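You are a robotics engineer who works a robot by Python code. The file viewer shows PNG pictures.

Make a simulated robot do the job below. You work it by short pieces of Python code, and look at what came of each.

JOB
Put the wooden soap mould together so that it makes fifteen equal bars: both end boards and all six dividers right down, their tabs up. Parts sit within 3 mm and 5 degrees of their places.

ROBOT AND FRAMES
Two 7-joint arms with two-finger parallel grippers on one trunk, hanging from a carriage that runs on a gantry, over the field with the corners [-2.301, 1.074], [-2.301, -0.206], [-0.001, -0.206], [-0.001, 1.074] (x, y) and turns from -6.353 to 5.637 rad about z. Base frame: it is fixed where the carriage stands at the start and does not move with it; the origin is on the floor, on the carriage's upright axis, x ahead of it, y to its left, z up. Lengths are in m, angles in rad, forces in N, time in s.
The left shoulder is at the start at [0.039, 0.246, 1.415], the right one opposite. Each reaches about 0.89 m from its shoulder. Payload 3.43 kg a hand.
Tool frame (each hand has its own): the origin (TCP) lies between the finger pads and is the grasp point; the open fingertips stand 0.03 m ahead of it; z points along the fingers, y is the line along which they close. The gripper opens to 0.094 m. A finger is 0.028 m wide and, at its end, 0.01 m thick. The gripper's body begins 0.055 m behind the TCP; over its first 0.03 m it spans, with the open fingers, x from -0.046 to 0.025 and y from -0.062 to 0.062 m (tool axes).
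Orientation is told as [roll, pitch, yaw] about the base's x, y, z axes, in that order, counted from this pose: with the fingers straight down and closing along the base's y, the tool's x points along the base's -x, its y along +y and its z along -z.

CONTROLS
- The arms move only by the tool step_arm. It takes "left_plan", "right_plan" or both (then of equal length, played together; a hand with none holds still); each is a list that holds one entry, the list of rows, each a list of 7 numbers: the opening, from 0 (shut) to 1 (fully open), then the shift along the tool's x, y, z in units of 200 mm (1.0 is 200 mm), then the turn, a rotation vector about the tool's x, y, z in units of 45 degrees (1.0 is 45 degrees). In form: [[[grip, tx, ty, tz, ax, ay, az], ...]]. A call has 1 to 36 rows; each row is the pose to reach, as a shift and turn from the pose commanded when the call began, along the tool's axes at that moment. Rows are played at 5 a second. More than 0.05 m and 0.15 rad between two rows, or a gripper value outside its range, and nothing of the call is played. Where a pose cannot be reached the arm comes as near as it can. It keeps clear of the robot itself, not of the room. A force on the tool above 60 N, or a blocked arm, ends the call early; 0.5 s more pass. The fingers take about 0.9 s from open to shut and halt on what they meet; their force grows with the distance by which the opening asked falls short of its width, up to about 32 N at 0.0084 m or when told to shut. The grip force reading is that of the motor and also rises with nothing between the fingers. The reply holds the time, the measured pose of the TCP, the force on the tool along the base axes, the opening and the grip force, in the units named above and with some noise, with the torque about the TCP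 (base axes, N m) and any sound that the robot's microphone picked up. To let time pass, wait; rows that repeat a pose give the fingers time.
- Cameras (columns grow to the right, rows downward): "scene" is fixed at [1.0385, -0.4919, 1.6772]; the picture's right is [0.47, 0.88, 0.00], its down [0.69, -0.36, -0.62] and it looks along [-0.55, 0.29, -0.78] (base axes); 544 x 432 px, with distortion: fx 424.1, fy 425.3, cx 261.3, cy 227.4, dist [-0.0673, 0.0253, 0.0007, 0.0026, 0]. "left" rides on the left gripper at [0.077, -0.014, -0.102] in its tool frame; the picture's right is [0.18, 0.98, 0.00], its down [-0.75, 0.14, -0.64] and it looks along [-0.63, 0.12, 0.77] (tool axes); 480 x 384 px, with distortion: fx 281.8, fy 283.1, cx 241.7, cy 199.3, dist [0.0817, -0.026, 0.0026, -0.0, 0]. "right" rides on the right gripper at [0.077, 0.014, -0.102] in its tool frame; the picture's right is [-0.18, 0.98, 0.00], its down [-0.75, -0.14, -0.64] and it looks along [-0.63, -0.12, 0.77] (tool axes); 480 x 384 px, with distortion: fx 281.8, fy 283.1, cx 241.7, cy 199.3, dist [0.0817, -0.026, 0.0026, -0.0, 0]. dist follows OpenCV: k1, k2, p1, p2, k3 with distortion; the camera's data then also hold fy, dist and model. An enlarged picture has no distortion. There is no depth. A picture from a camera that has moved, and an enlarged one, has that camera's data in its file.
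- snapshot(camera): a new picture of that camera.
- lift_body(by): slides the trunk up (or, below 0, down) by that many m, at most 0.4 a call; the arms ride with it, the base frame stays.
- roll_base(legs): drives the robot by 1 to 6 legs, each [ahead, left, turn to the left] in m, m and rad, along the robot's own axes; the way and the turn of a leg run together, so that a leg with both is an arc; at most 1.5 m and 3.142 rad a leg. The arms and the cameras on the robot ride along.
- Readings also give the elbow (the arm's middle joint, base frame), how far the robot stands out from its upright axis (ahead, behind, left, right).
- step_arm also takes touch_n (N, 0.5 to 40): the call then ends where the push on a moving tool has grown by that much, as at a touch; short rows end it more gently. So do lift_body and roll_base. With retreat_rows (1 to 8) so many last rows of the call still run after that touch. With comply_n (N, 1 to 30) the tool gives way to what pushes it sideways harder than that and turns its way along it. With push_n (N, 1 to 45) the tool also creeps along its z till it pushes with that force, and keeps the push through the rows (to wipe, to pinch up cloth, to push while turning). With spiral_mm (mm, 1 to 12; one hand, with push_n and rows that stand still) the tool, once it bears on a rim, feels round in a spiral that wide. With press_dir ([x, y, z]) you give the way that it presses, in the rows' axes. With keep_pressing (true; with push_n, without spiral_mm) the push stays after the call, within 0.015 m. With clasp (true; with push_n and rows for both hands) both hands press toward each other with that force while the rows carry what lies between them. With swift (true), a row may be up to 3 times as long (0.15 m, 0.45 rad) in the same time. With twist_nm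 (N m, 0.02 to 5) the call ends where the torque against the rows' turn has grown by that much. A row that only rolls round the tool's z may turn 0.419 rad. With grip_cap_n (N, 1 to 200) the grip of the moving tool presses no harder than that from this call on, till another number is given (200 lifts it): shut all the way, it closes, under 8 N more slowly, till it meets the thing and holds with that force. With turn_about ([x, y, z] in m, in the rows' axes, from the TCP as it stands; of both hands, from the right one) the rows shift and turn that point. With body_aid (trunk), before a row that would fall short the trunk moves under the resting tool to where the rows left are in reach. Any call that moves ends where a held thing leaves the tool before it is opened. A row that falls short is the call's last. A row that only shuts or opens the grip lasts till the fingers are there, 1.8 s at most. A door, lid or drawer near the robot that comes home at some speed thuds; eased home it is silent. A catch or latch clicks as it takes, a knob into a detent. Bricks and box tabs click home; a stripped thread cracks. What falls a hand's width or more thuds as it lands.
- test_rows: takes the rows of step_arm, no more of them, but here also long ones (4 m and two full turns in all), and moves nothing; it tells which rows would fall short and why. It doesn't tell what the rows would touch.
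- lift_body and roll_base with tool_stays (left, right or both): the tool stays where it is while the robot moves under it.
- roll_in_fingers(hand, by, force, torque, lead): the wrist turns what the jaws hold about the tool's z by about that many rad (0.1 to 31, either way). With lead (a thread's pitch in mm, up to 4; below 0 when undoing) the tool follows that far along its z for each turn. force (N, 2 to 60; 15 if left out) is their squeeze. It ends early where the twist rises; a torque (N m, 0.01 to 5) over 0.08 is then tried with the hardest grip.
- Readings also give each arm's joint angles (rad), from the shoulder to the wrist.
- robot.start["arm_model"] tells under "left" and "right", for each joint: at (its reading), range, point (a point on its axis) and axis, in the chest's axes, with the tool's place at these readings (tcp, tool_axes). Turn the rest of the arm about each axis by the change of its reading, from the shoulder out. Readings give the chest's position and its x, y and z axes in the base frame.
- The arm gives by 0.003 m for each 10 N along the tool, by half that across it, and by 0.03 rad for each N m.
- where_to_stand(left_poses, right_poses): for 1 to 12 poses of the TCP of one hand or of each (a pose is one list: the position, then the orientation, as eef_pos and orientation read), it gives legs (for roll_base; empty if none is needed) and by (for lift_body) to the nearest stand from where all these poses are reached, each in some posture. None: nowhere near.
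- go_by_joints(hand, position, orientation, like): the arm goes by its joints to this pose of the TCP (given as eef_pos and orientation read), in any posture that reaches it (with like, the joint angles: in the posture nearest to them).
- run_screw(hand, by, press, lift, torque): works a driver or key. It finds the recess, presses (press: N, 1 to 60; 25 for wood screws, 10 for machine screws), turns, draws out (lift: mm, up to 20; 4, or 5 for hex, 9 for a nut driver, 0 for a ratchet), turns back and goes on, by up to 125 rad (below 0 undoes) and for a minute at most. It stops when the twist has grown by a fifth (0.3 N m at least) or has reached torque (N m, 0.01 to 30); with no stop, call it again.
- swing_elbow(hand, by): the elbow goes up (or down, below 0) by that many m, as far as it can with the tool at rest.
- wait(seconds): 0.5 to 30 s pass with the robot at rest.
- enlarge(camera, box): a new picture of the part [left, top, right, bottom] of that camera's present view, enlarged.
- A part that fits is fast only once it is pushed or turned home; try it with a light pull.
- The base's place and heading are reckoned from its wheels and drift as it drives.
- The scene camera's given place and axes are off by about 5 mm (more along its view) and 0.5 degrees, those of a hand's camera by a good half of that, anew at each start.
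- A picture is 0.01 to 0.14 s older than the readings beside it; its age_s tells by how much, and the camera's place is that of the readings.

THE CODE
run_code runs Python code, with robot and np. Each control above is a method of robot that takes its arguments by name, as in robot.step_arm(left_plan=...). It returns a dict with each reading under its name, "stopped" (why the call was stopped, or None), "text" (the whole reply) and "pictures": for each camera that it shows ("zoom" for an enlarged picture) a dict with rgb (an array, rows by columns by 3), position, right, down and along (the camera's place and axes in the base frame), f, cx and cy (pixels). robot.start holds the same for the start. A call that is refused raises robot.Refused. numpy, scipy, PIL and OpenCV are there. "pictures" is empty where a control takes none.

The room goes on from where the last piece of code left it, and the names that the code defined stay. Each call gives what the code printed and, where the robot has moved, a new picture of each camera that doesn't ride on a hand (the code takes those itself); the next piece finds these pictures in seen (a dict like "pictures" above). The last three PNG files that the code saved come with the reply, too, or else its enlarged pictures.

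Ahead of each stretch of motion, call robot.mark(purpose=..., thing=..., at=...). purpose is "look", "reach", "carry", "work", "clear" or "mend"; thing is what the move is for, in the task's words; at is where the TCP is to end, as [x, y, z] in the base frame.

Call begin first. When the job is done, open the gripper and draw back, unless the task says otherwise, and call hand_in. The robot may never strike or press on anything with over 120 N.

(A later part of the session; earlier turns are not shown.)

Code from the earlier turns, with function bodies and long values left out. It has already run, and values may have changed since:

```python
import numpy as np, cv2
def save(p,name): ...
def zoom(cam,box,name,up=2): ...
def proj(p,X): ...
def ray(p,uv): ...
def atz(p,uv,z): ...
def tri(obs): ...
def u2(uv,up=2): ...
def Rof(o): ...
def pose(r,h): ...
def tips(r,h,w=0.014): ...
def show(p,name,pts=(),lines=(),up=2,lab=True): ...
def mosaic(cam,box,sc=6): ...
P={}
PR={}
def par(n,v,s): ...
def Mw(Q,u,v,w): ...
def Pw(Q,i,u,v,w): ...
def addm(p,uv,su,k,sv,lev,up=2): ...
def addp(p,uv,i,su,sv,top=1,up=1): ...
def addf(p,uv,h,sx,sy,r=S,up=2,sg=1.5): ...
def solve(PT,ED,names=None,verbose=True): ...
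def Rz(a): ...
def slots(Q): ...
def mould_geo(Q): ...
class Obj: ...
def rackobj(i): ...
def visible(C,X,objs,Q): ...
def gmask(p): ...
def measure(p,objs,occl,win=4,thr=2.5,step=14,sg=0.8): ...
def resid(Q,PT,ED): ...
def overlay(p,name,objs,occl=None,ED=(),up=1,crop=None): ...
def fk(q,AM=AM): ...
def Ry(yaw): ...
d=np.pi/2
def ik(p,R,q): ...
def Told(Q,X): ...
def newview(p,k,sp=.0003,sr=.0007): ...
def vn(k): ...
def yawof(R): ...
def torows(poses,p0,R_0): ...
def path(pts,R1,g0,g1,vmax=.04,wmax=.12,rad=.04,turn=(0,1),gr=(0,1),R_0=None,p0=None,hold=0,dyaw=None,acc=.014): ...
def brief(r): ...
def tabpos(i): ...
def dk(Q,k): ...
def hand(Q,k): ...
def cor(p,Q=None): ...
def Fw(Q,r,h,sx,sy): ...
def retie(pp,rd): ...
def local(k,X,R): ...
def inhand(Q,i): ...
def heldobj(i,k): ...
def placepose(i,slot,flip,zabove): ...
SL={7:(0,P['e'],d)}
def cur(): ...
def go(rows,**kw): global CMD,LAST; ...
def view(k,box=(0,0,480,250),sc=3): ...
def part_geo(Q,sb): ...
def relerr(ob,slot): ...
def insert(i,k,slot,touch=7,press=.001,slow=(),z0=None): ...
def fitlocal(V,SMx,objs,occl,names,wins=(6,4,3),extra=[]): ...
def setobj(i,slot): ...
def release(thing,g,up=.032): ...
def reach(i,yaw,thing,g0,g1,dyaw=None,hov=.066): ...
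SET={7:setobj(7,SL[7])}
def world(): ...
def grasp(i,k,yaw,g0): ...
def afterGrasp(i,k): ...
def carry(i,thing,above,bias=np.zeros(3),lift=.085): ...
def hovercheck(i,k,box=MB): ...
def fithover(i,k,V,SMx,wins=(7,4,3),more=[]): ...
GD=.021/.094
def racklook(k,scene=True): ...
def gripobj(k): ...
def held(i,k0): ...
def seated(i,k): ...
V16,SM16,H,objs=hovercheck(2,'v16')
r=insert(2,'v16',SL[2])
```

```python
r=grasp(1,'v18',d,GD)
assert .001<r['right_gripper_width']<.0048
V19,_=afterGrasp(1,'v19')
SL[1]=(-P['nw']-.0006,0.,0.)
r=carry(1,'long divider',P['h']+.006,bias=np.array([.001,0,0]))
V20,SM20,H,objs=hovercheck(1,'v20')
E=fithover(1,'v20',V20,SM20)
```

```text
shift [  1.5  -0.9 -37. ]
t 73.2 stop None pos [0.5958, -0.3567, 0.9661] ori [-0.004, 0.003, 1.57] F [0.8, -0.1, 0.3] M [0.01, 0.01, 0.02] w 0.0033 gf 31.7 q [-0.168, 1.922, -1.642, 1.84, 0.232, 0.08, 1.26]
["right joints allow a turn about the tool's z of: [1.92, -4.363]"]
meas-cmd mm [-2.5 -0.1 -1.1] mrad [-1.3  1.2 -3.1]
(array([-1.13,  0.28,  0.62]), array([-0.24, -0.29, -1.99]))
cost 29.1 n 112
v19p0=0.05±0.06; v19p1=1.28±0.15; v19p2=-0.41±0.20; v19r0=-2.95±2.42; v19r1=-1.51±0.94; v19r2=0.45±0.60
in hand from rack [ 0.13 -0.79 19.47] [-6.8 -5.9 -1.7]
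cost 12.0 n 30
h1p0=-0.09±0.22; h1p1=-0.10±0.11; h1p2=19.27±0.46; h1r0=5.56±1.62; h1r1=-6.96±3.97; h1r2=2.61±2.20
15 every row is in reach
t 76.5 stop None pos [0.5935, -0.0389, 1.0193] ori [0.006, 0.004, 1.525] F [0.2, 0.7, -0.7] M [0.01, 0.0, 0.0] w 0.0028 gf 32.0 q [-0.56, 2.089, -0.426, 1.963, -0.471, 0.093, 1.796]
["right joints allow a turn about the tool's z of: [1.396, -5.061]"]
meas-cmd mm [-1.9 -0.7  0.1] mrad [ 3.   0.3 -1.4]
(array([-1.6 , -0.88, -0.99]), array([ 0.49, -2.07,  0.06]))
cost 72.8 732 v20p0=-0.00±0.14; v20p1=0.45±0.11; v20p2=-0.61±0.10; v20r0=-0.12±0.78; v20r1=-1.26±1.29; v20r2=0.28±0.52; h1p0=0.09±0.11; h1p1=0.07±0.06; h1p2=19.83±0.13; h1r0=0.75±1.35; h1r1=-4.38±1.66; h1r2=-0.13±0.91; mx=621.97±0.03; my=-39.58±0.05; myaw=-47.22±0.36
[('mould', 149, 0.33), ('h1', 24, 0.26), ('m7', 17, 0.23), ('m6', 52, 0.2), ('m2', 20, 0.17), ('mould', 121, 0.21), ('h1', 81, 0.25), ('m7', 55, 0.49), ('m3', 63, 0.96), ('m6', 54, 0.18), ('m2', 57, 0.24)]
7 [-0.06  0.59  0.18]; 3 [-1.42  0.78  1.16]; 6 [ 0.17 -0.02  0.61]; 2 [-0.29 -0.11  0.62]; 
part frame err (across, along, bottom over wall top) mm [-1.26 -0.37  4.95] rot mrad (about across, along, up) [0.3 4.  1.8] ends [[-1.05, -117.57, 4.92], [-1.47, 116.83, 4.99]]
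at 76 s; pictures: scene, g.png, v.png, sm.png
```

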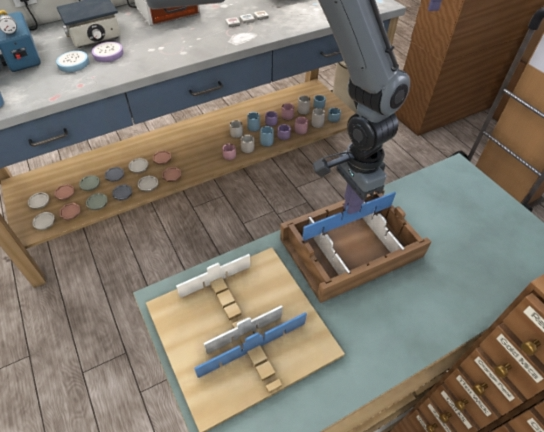

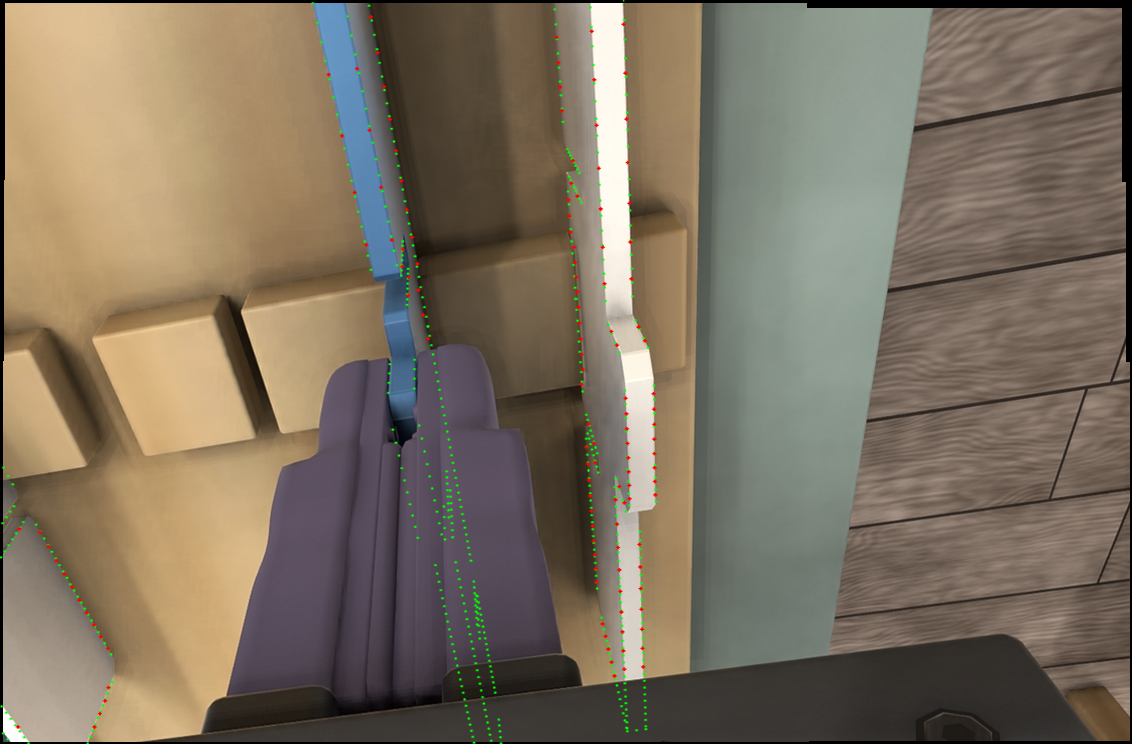

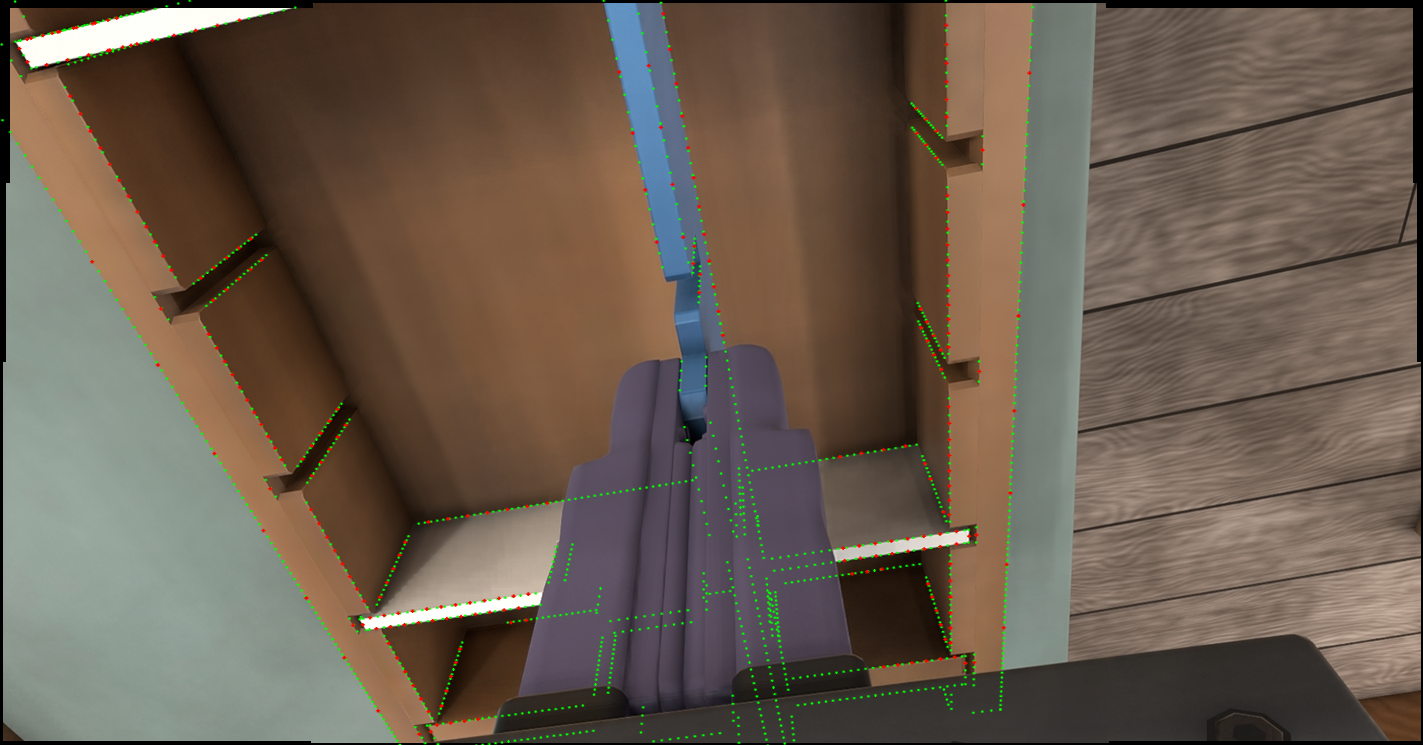

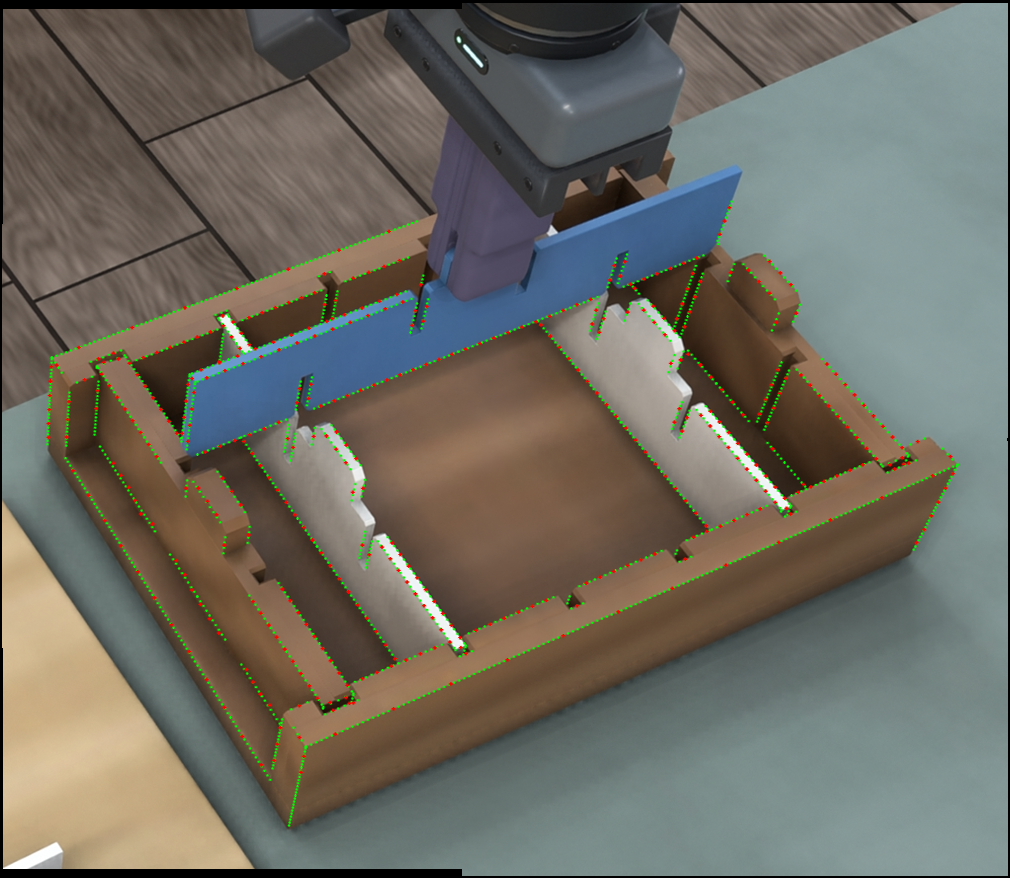

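```python
SL[1]=(-P['nw']-.0005,0.,0.)
r=insert(1,'v20',SL[1],slow=(.0225,))
_=seated(1,'v21')
```

```text
rows 18 correction mm [ 1.09  0.34 -0.5 ]
t 80.5 stop stopped in row 18 (right hand): the force on the tool changed by as much as was asked; the commanded pose now lies on the row's line, as far along as the tool got pos [0.5966, -0.0379, 0.9698] ori [0.006, 0.004, 1.525] F [-0.2, 0.9, 0.5] M [-0.03, 0.02, -0.02] w 0.0028 gf 32.1 q [-0.801, 2.002, -0.241, 1.862, -0.463, 0.04, 1.761]
["right joints allow a turn about the tool's z of: [1.571, -5.061]", "stopped in row 18 (right hand): the force on the tool changed by as much as was asked; the commanded pose now lies on the row's line, as far along as the tool got"]
meas-cmd mm [ 0.1 -0.   1.8] mrad [3.5 4.3 0.5]
(array([-2.9 , -0.28, -1.89]), array([-1.03, -2.24, -0.95]))
cost 95.3 500 v21p0=-1.12±0.20; v21p1=0.38±0.14; v21p2=-0.74±0.29; v21r0=-0.12±1.82; v21r1=0.32±1.92; v21r2=-0.93±1.59; h1p0=0.54±0.18; h1p1=0.22±0.08; h1p2=19.28±0.24; h1r0=2.70±1.45; h1r1=-4.35±2.45; h1r2=-2.11±1.57; mx=621.95±0.03; my=-39.60±0.06; myaw=-47.00±0.38
[('mould', 33, 1.35), ('h1', 23, 0.34), ('m6', 19, 0.44), ('m2', 12, 0.21), ('mould', 127, 0.21), ('h1', 46, 0.23), ('m7', 48, 0.6), ('m3', 66, 0.97), ('m6', 41, 0.12), ('m2', 46, 0.39)]
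7 [-0.44  0.45  1.1 ]; 3 [-1.77  0.64  0.51]; 6 [-0.12 -0.52  1.34]; 2 [0.38 0.15 0.15]; 
part frame err (across, along, bottom over wall top) mm [  0.44   0.23 -44.11] rot mrad (about across, along, up) [0.2 3.6 2.4] ends [[0.72, -116.97, -44.14], [0.16, 117.43, -44.09]]
at 80 s; pictures: scene, v.png, sm.png
```

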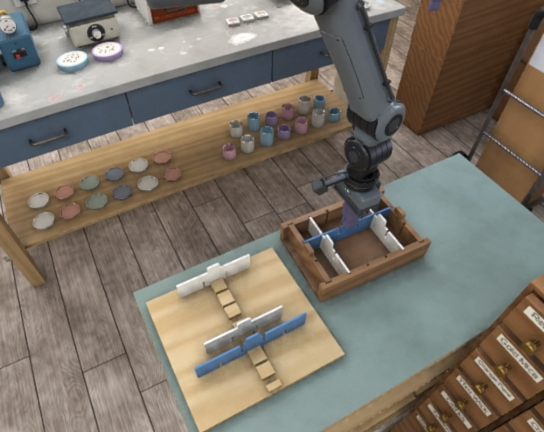

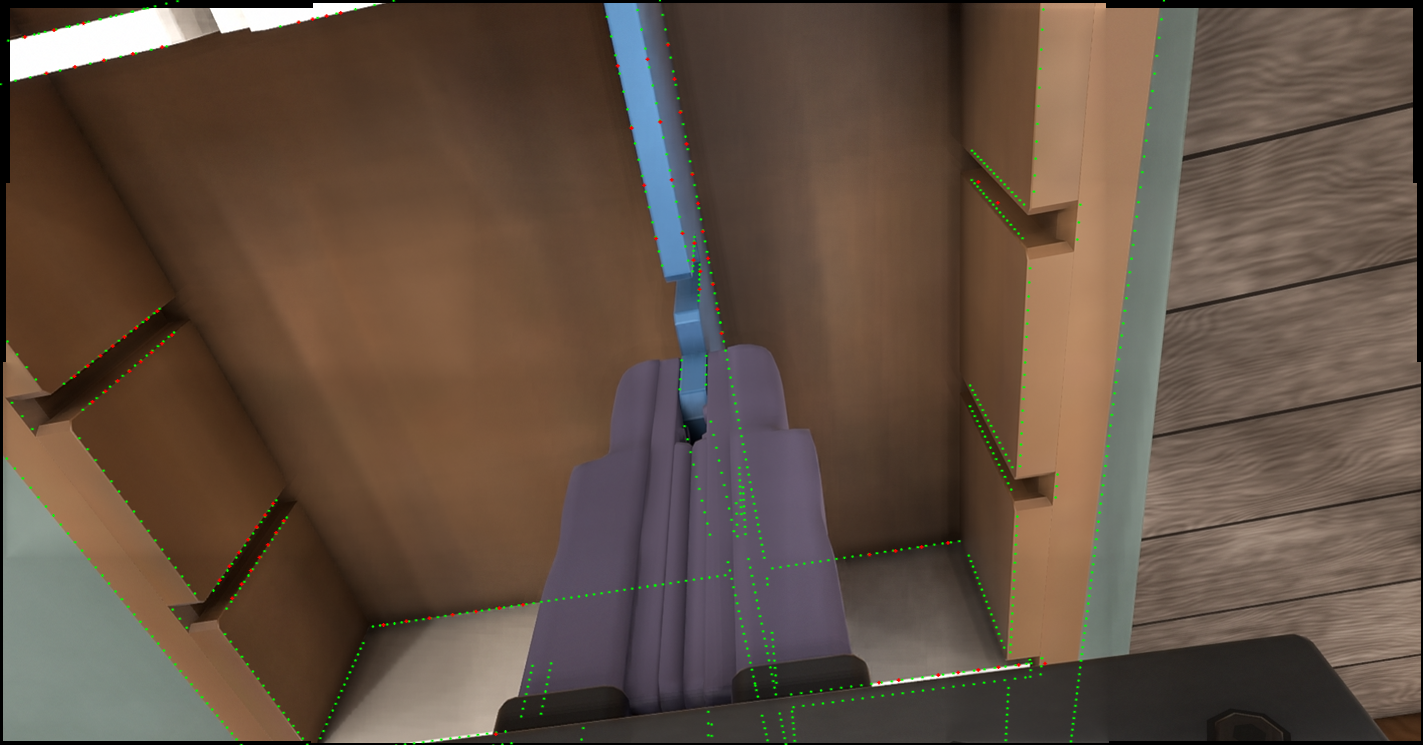

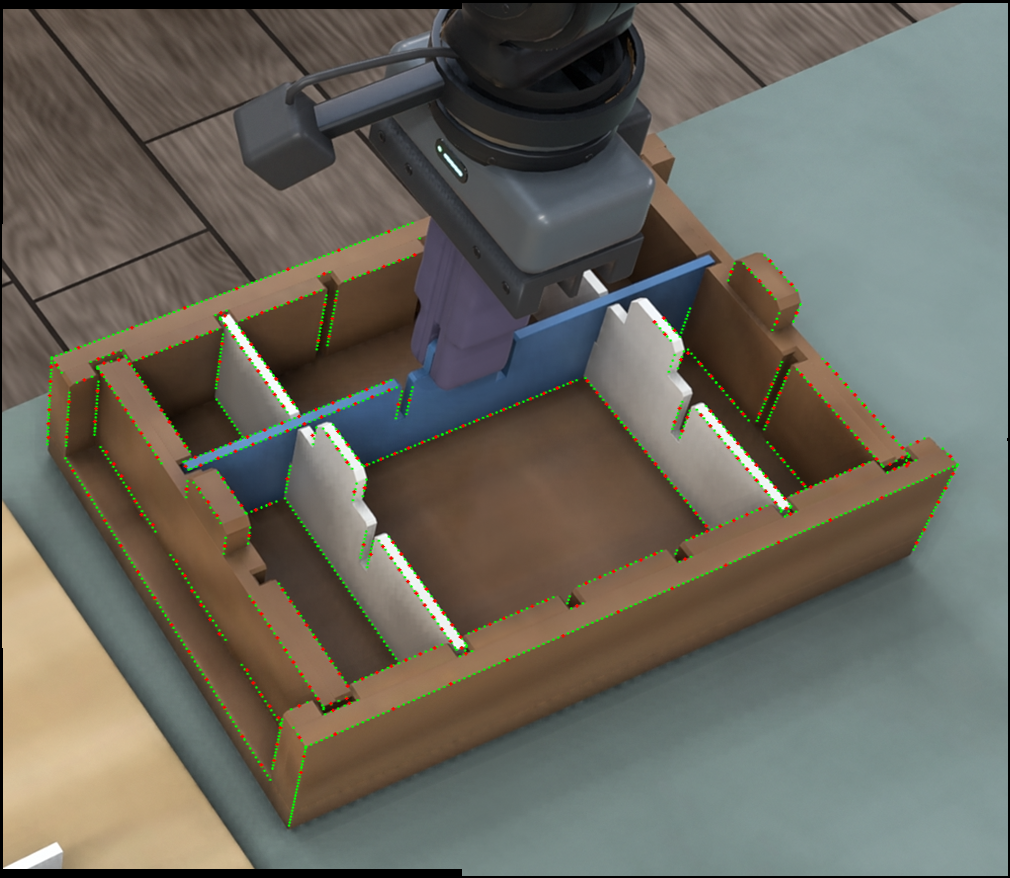

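```python
_setobj=setobj
def setobj(i,slot):
    o=_setobj(i,slot);PR[f'm{i}p0']=(0.,.00025);PR[f'm{i}r2']=(0.,.003);return o
for j in SET:
    PR[f'm{j}p0']=(0.,.00025);PR[f'm{j}r2']=(0.,.003)
    for n in vn(f'm{j}'): P[n]=0.
_measure=measure
def measure(p,objs,occl,win=4,thr=2.5,step=14,sg=0.8):
    out=[]
    for e in _measure(p,objs,occl,win,thr,step,sg):
        pp,ob,I,M,s_=e
        if ob.name in('m3','m7'):   # their bottom edges drown in shadow
            keep=np.abs(ob.geo(P)[0][I][:,:,2]).max(1)>1e-6
            if not keep.any(): continue
            e=(pp,ob,I[keep],M[keep],s_)
        out.append(e)
    return out
release('long divider',GD)
SET[1]=setobj(1,SL[1])
reach(5,d,'long divider',GD,GD)
V22,SM22=racklook('v22')
```

```text
t 82.1 stop None pos [0.595, -0.0383, 1.003] ori [0.006, 0.002, 1.525] F [0.4, -0.4, 0.6] M [0.0, 0.0, -0.03] w 0.0208 gf 0.1 q [-0.627, 2.047, -0.367, 1.927, -0.483, 0.072, 1.777]
["right joints allow a turn about the tool's z of: [1.396, -5.061]"]
meas-cmd mm [-1.6 -0.4  1.2] mrad [ 2.  -0.1  0. ]
12 every row is in reach
t 85.0 stop None pos [0.7337, -0.3568, 1.0061] ori [0.0, 0.008, 1.572] F [-0.4, 0.2, 0.1] M [0.02, -0.02, 0.01] w 0.0208 gf 0.1 q [-0.271, 1.913, -1.485, 1.435, 0.204, 0.461, 1.384]
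["right joints allow a turn about the tool's z of: [2.793, -4.712]"]
meas-cmd mm [-2.9 -1.3  1.9] mrad [-8. -0.  0.]
(array([-1.29,  1.39, -1.52]), array([ 0.04, -1.82, -0.55]))
cost 22.8 n 140
v22p0=0.40±0.06; v22p1=1.52±0.24; v22p2=-0.99±0.16; v22r0=1.34±2.19; v22r1=0.88±0.74; v22r2=0.67±0.50
mould [ 0.6219 -0.0395 -0.0472]
7 [0.01 0.4  0.54] [ 3.6  0.1 -1.5]
3 [-0.05  0.95  1.05] [-1.9 -3.4  0.4]
6 [ 0.02 -0.23  0.96] [ 1.4 -0.8  0.8]
2 [ 0.04 -0.44  0.94] [ 2.5 -0.8 -1.4]
1 [0.03 0.48 0.45] [ 3.5 -2.   0.5]
at 85 s; pictures: scene, v.png, sm.png
```

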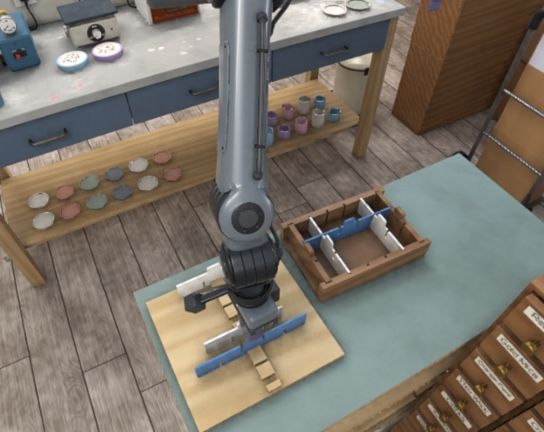

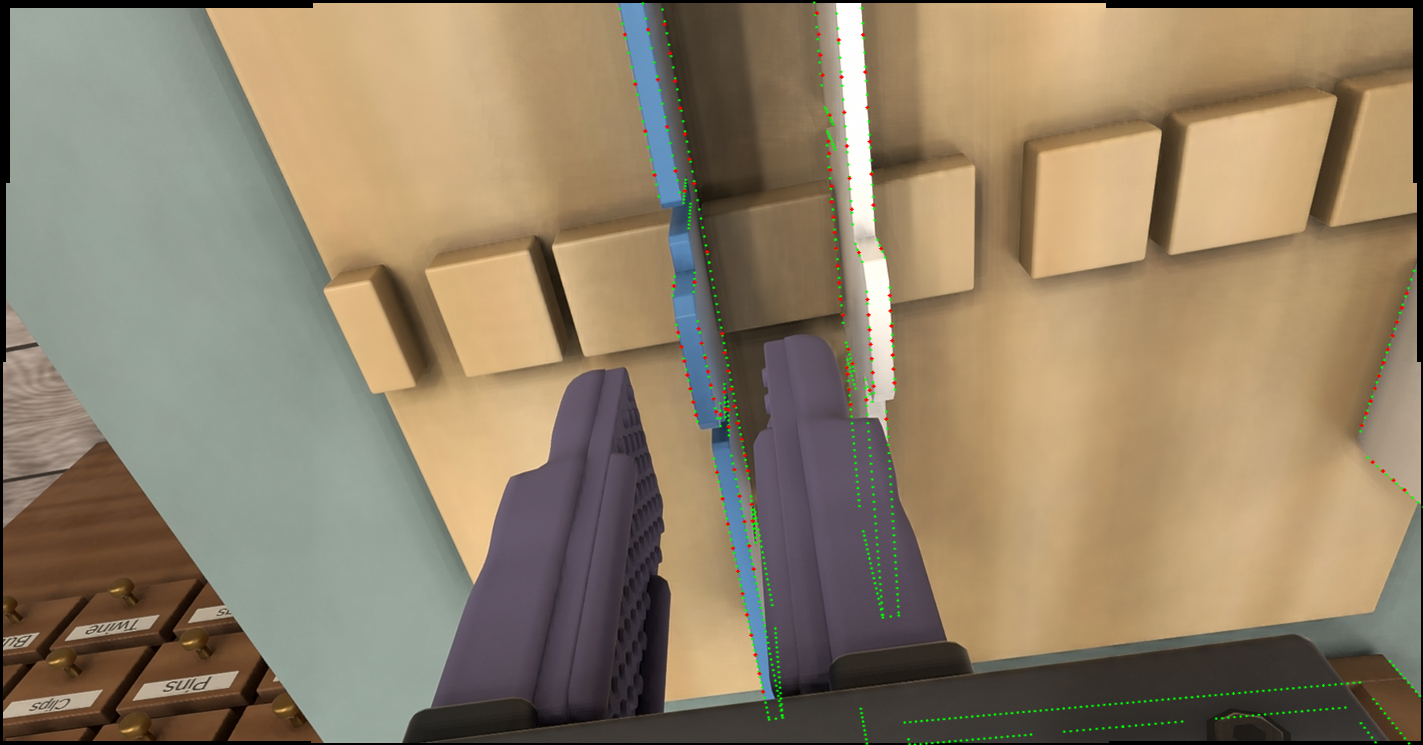

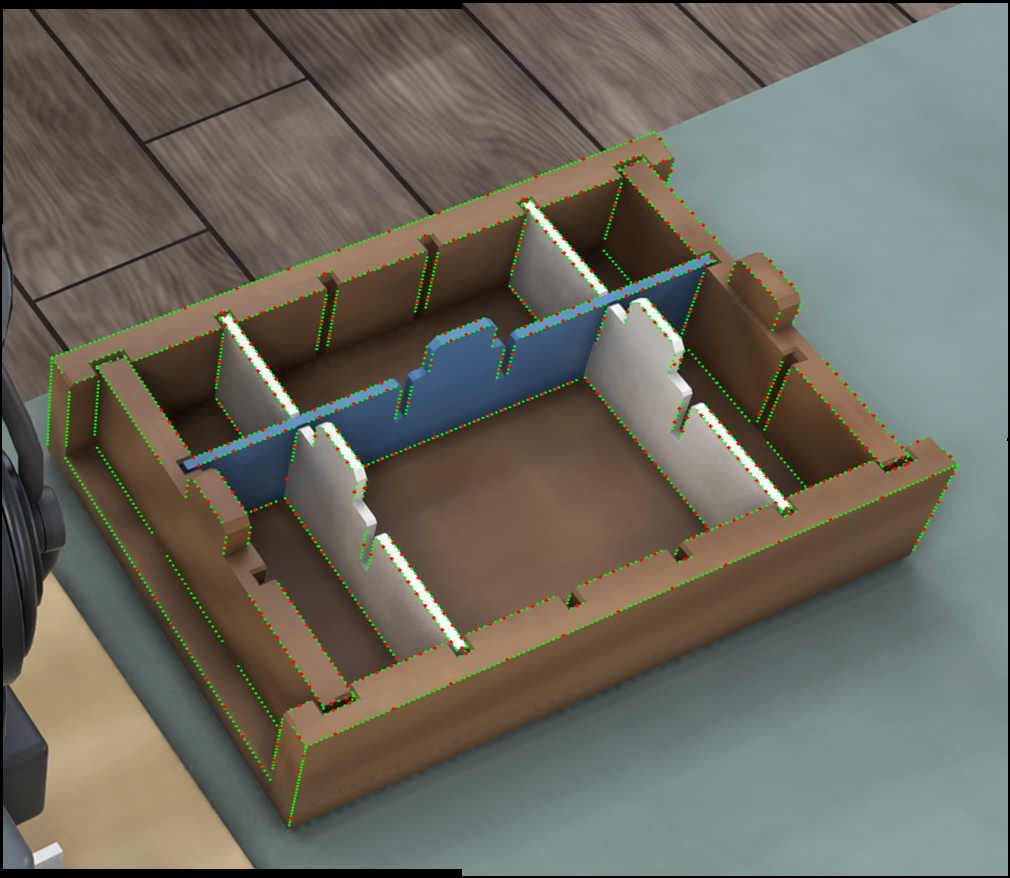

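```python
r=grasp(5,'v22',d,GD)
assert .001<r['right_gripper_width']<.0048
V23,_=afterGrasp(5,'v23')
SL[5]=(P['nw']-.0004,0.,0.)
r=carry(5,'long divider',P['h']+.006,bias=np.array([.001,.0003,0]))
V24,SM24,H,objs=hovercheck(5,'v24')
E=fithover(5,'v24',V24,SM24)
```

```text
shift [  1.1  -0.9 -38. ]
t 87.1 stop None pos [0.7366, -0.3573, 0.9667] ori [-0.004, -0.001, 1.569] F [0.7, -0.2, -0.4] M [0.03, -0.03, -0.02] w 0.0026 gf 31.9 q [-0.267, 1.806, -1.459, 1.349, 0.176, 0.442, 1.367]
["right joints allow a turn about the tool's z of: [1.745, -4.712]"]
meas-cmd mm [-1.  -0.9  0.4] mrad [-1.7 -3.1 -2.4]
(array([-2.45, -0.72, -1.67]), array([-0.16, -1.98,  1.3 ]))
cost 21.1 n 98
v23p0=-1.09±0.13; v23p1=-0.05±0.38; v23p2=1.79±0.69; v23r0=-0.03±2.72; v23r1=-1.57±1.07; v23r2=3.39±0.62
in hand from rack [-1.79 -0.96 22.28] [-4.8  1.   0.3]
cost 13.2 n 30
h5p0=-1.95±0.23; h5p1=-0.32±0.11; h5p2=22.07±0.46; h5r0=16.20±1.64; h5r1=0.54±3.97; h5r2=-2.70±2.08
15 every row is in reach
t 90.3 stop None pos [0.6482, -0.0439, 1.0215] ori [0.019, 0.001, 1.513] F [0.4, 0.0, -0.4] M [0.01, 0.01, -0.03] w 0.0026 gf 31.8 q [-0.656, 2.168, -0.476, 1.801, -0.316, 0.262, 1.792]
["right joints allow a turn about the tool's z of: [1.396, -5.061]"]
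meas-cmd mm [-1.3 -1.4 -0.5] mrad [-1.4  2.9 -7.9]
(array([-1.1 , -0.7 ,  0.38]), array([-3.17,  0.37,  1.97]))
cost 49.2 745 v24p0=-0.62±0.15; v24p1=1.56±0.12; v24p2=0.63±0.08; v24r0=-0.16±0.96; v24r1=-3.22±1.33; v24r2=1.79±0.50; h5p0=-1.12±0.13; h5p1=0.02±0.07; h5p2=20.90±0.20; h5r0=-0.07±1.35; h5r1=2.02±1.90; h5r2=-0.94±0.97; mx=621.96±0.03; my=-39.61±0.05; myaw=-47.21±0.33
[('mould', 125, 0.28), ('h5', 25, 0.2), ('m7', 20, 0.67), ('m6', 42, 0.2), ('m2', 1, 0.08), ('m1', 67, 0.33), ('mould', 143, 0.2), ('h5', 77, 0.26), ('m7', 29, 0.36), ('m3', 47, 0.29), ('m6', 33, 0.17), ('m2', 57, 0.31), ('m1', 34, 0.57)]
7 [-0.02  0.44  0.83]; 3 [-0.05  1.09  1.09]; 6 [ 0.08 -0.12  0.97]; 2 [-0.01 -0.49  1.16]; 1 [0.08 0.63 0.37]; 
part frame err (across, along, bottom over wall top) mm [-2.07 -0.57  7.33] rot mrad (about across, along, up) [-2.9 15.9 -7.9] ends [[-2.99, -117.77, 7.68], [-1.15, 116.63, 6.98]]
at 90 s; pictures: scene, g.png, v.png, sm.png
```

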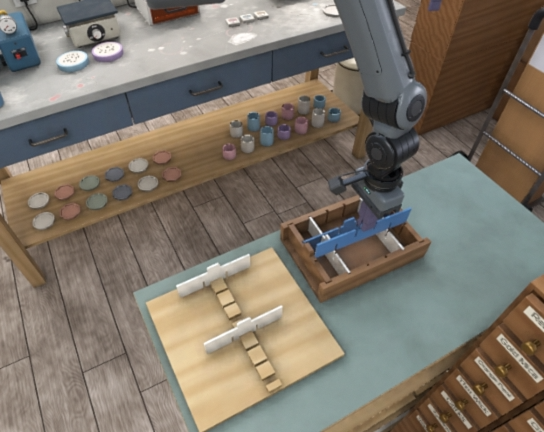

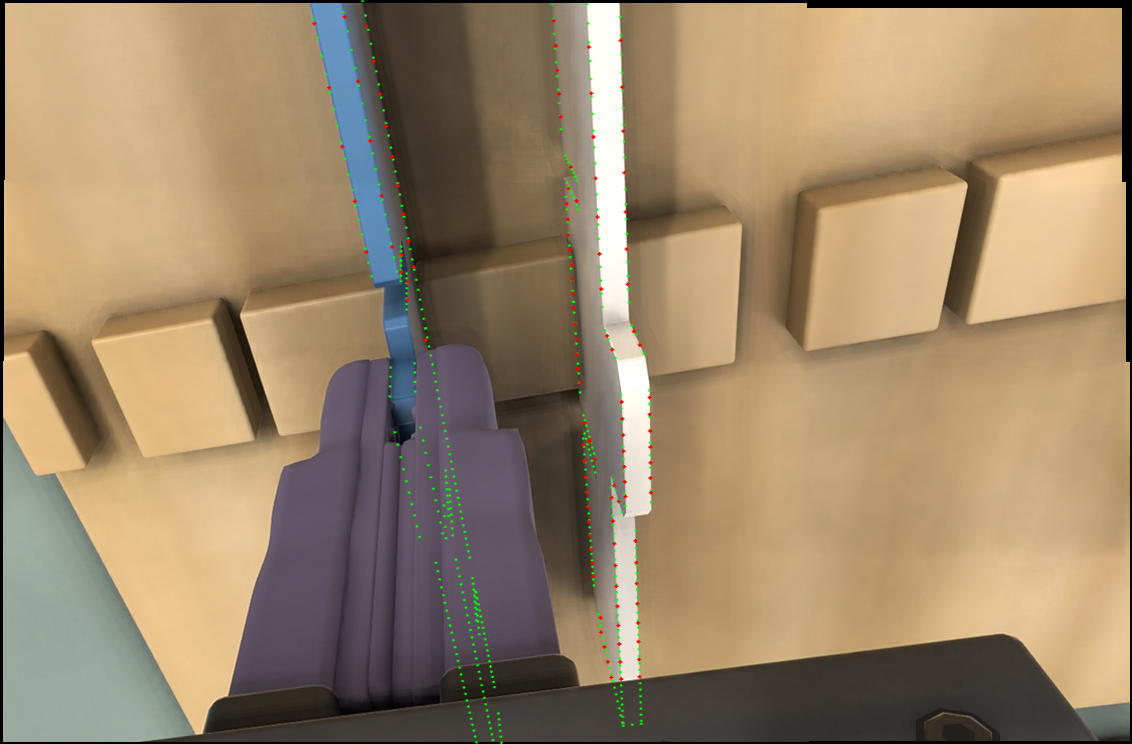

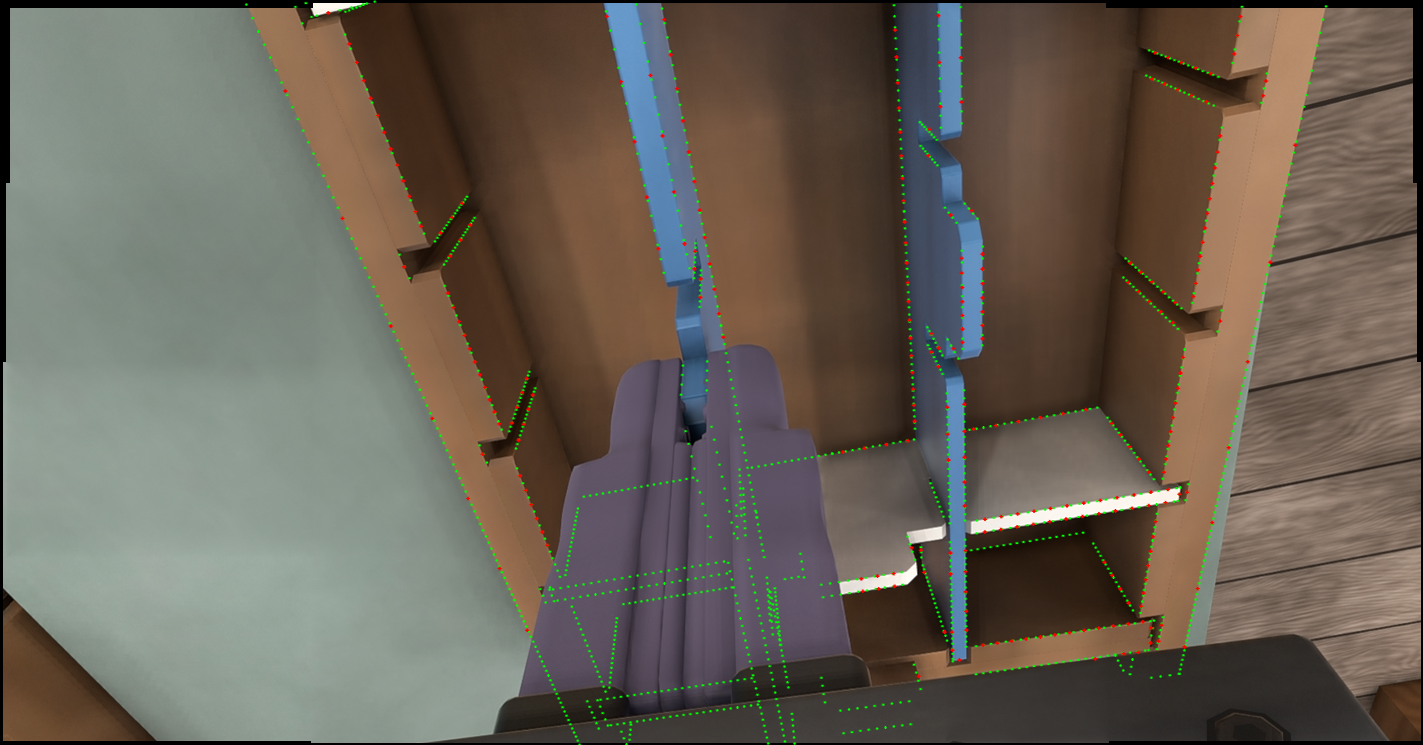

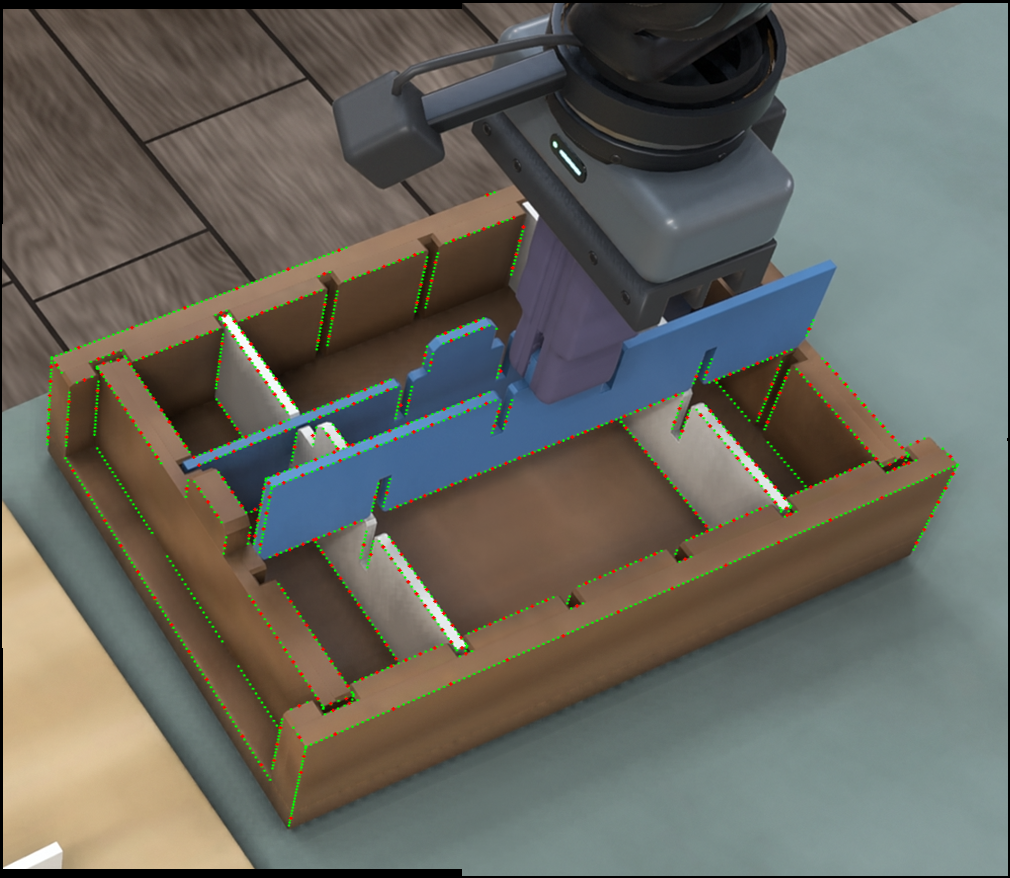

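```python
for n in vn('h5'): PR[n]=(P[n],.002 if 'p' in n else .008)
E=fithover(5,'v24',V24,SM24,wins=(4,3))
_=None
```

```text
cost 39.1 748 v24p0=-0.29±0.17; v24p1=1.67±0.13; v24p2=0.51±0.08; v24r0=-0.75±1.01; v24r1=-0.55±1.46; v24r2=2.36±0.52; h5p0=-0.77±0.16; h5p1=0.06±0.07; h5p2=20.43±0.23; h5r0=1.27±1.46; h5r1=1.30±2.14; h5r2=-0.50±1.05; mx=621.97±0.03; my=-39.59±0.05; myaw=-47.12±0.34
[('mould', 124, 0.23), ('h5', 25, 0.32), ('m7', 20, 0.65), ('m6', 42, 0.12), ('m2', 1, 0.01), ('m1', 70, 0.3), ('mould', 143, 0.2), ('h5', 77, 0.25), ('m7', 29, 0.36), ('m3', 47, 0.29), ('m6', 33, 0.16), ('m2', 57, 0.31), ('m1', 35, 0.58)]
7 [-0.02  0.45  0.84]; 3 [-0.05  1.05  1.06]; 6 [ 0.06 -0.11  0.99]; 2 [ 0.03 -0.38  1.04]; 1 [0.11 0.45 0.64]; 
part frame err (across, along, bottom over wall top) mm [-1.92 -0.83  7.68] rot mrad (about across, along, up) [-2.9 17.1 -7.8] ends [[-2.84, -118.03, 8.03], [-1.01, 116.37, 7.32]]
at 90 s; pictures: v.png, sm.png
```

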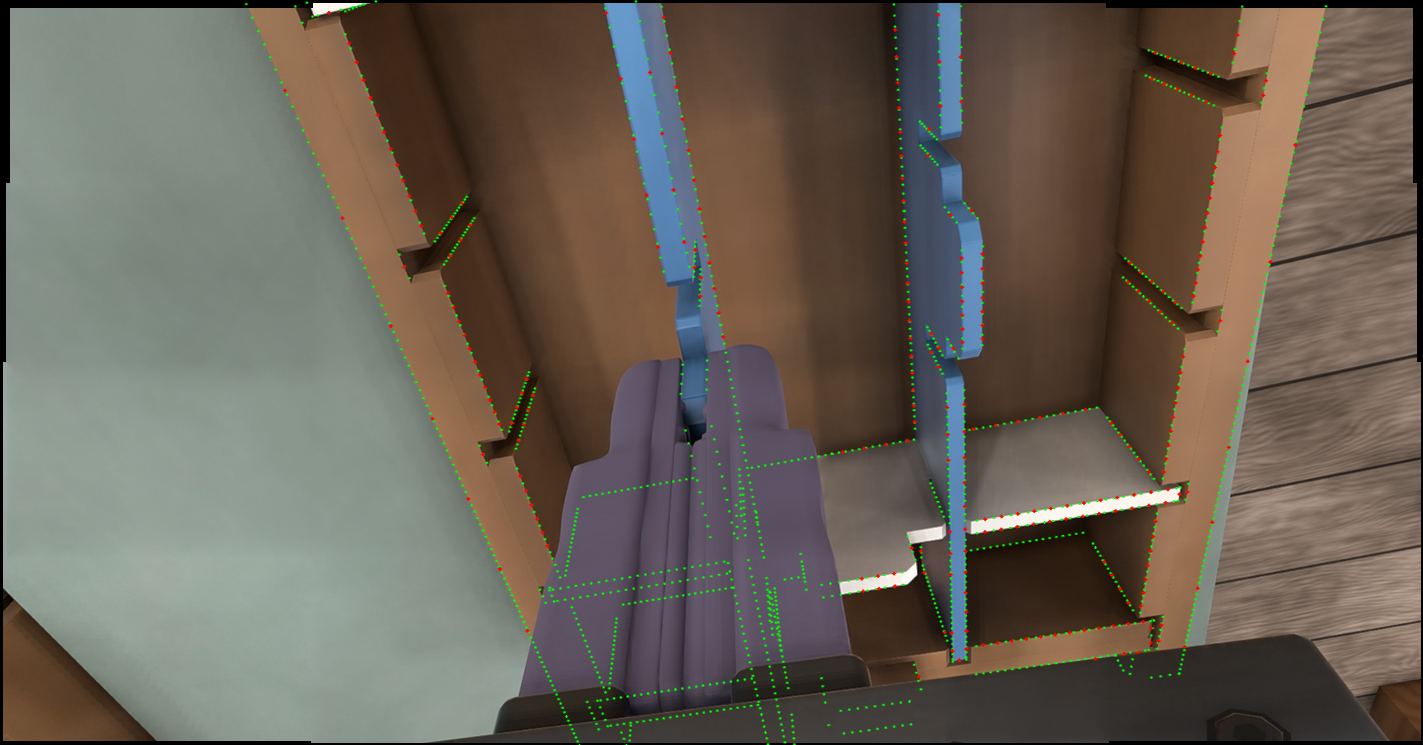

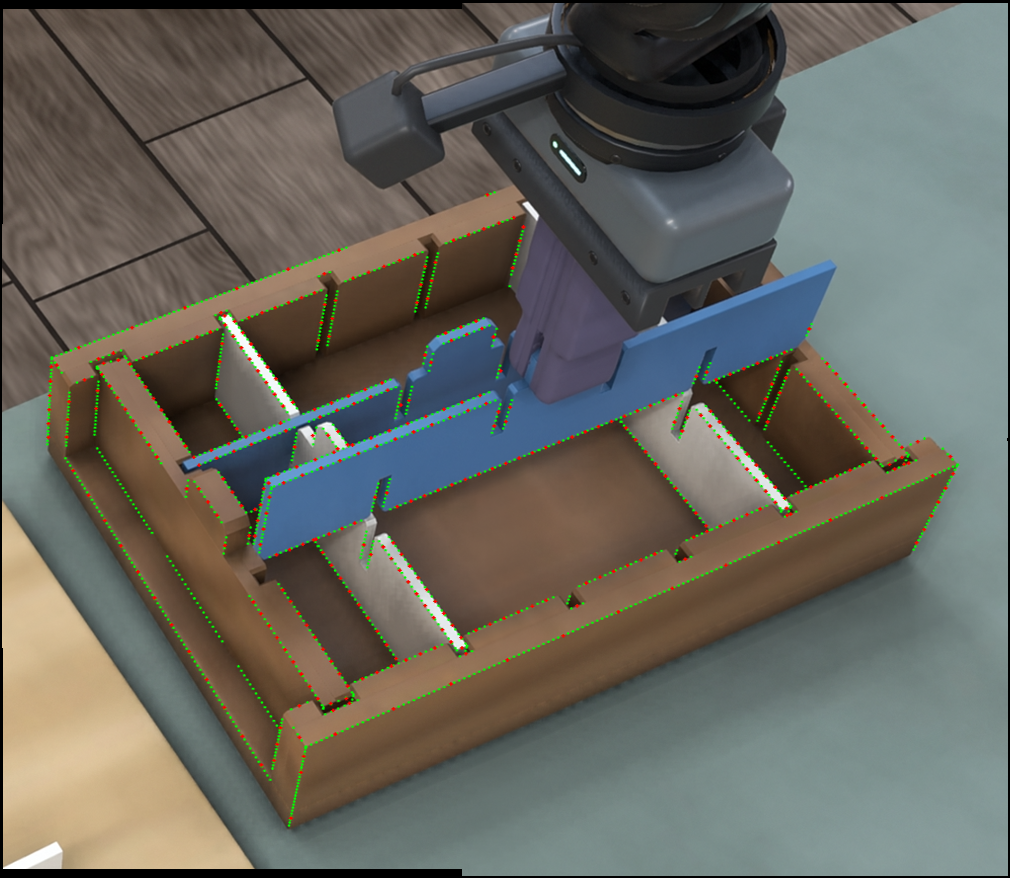

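```python
SL[5]=(P['nw']-.0004,0.,0.)
r=insert(5,'v24',(SL[5][0],0.,-.002),slow=(.0225,))
_=seated(5,'v25')
```

```text
rows 19 correction mm [ 0.7   0.59 -0.49]
t 94.4 stop None pos [0.6489, -0.0435, 0.9694] ori [0.0, -0.002, 1.524] F [-0.4, -0.7, 4.2] M [0.1, 0.07, 0.05] w 0.0026 gf 31.7 q [-0.89, 2.089, -0.3, 1.709, -0.304, 0.187, 1.77]
["right joints allow a turn about the tool's z of: [1.92, -5.061]"]
meas-cmd mm [-1.3 -1.6  1.3] mrad [-1.4  1.  -2.7]
(array([-1.38,  1.29, -1.74]), array([-1.88, -1.19, -1.17]))
cost 34.9 627 v25p0=0.13±0.08; v25p1=1.45±0.07; v25p2=0.08±0.06; v25r0=-2.62±0.94; v25r1=1.30±1.07; v25r2=0.49±0.51; h5p0=-0.82±0.15; h5p1=0.10±0.08; h5p2=20.26±0.15; h5r0=4.43±1.44; h5r1=0.38±2.22; h5r2=-1.06±1.34; mx=621.96±0.04; my=-39.61±0.05; myaw=-47.15±0.37
[('mould', 133, 0.4), ('h5', 23, 0.26), ('m6', 14, 0.25), ('m2', 2, 0.06), ('m1', 66, 0.27), ('mould', 108, 0.2), ('h5', 51, 0.31), ('m7', 18, 0.46), ('m3', 47, 0.31), ('m6', 17, 0.14), ('m2', 58, 0.33), ('m1', 45, 0.22)]
7 [ 0.01 -0.49  0.54]; 3 [0.01 0.6  0.28]; 6 [-0.13 -0.12  0.73]; 2 [-0.13 -0.18  0.77]; 1 [0.15 0.4  0.84]; 
part frame err (across, along, bottom over wall top) mm [  0.58  -0.4  -44.69] rot mrad (about across, along, up) [-1.1 -3.3  1.9] ends [[0.8, -117.61, -44.56], [0.36, 116.8, -44.81]]
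at 94 s; pictures: scene, v.png, sm.png
```

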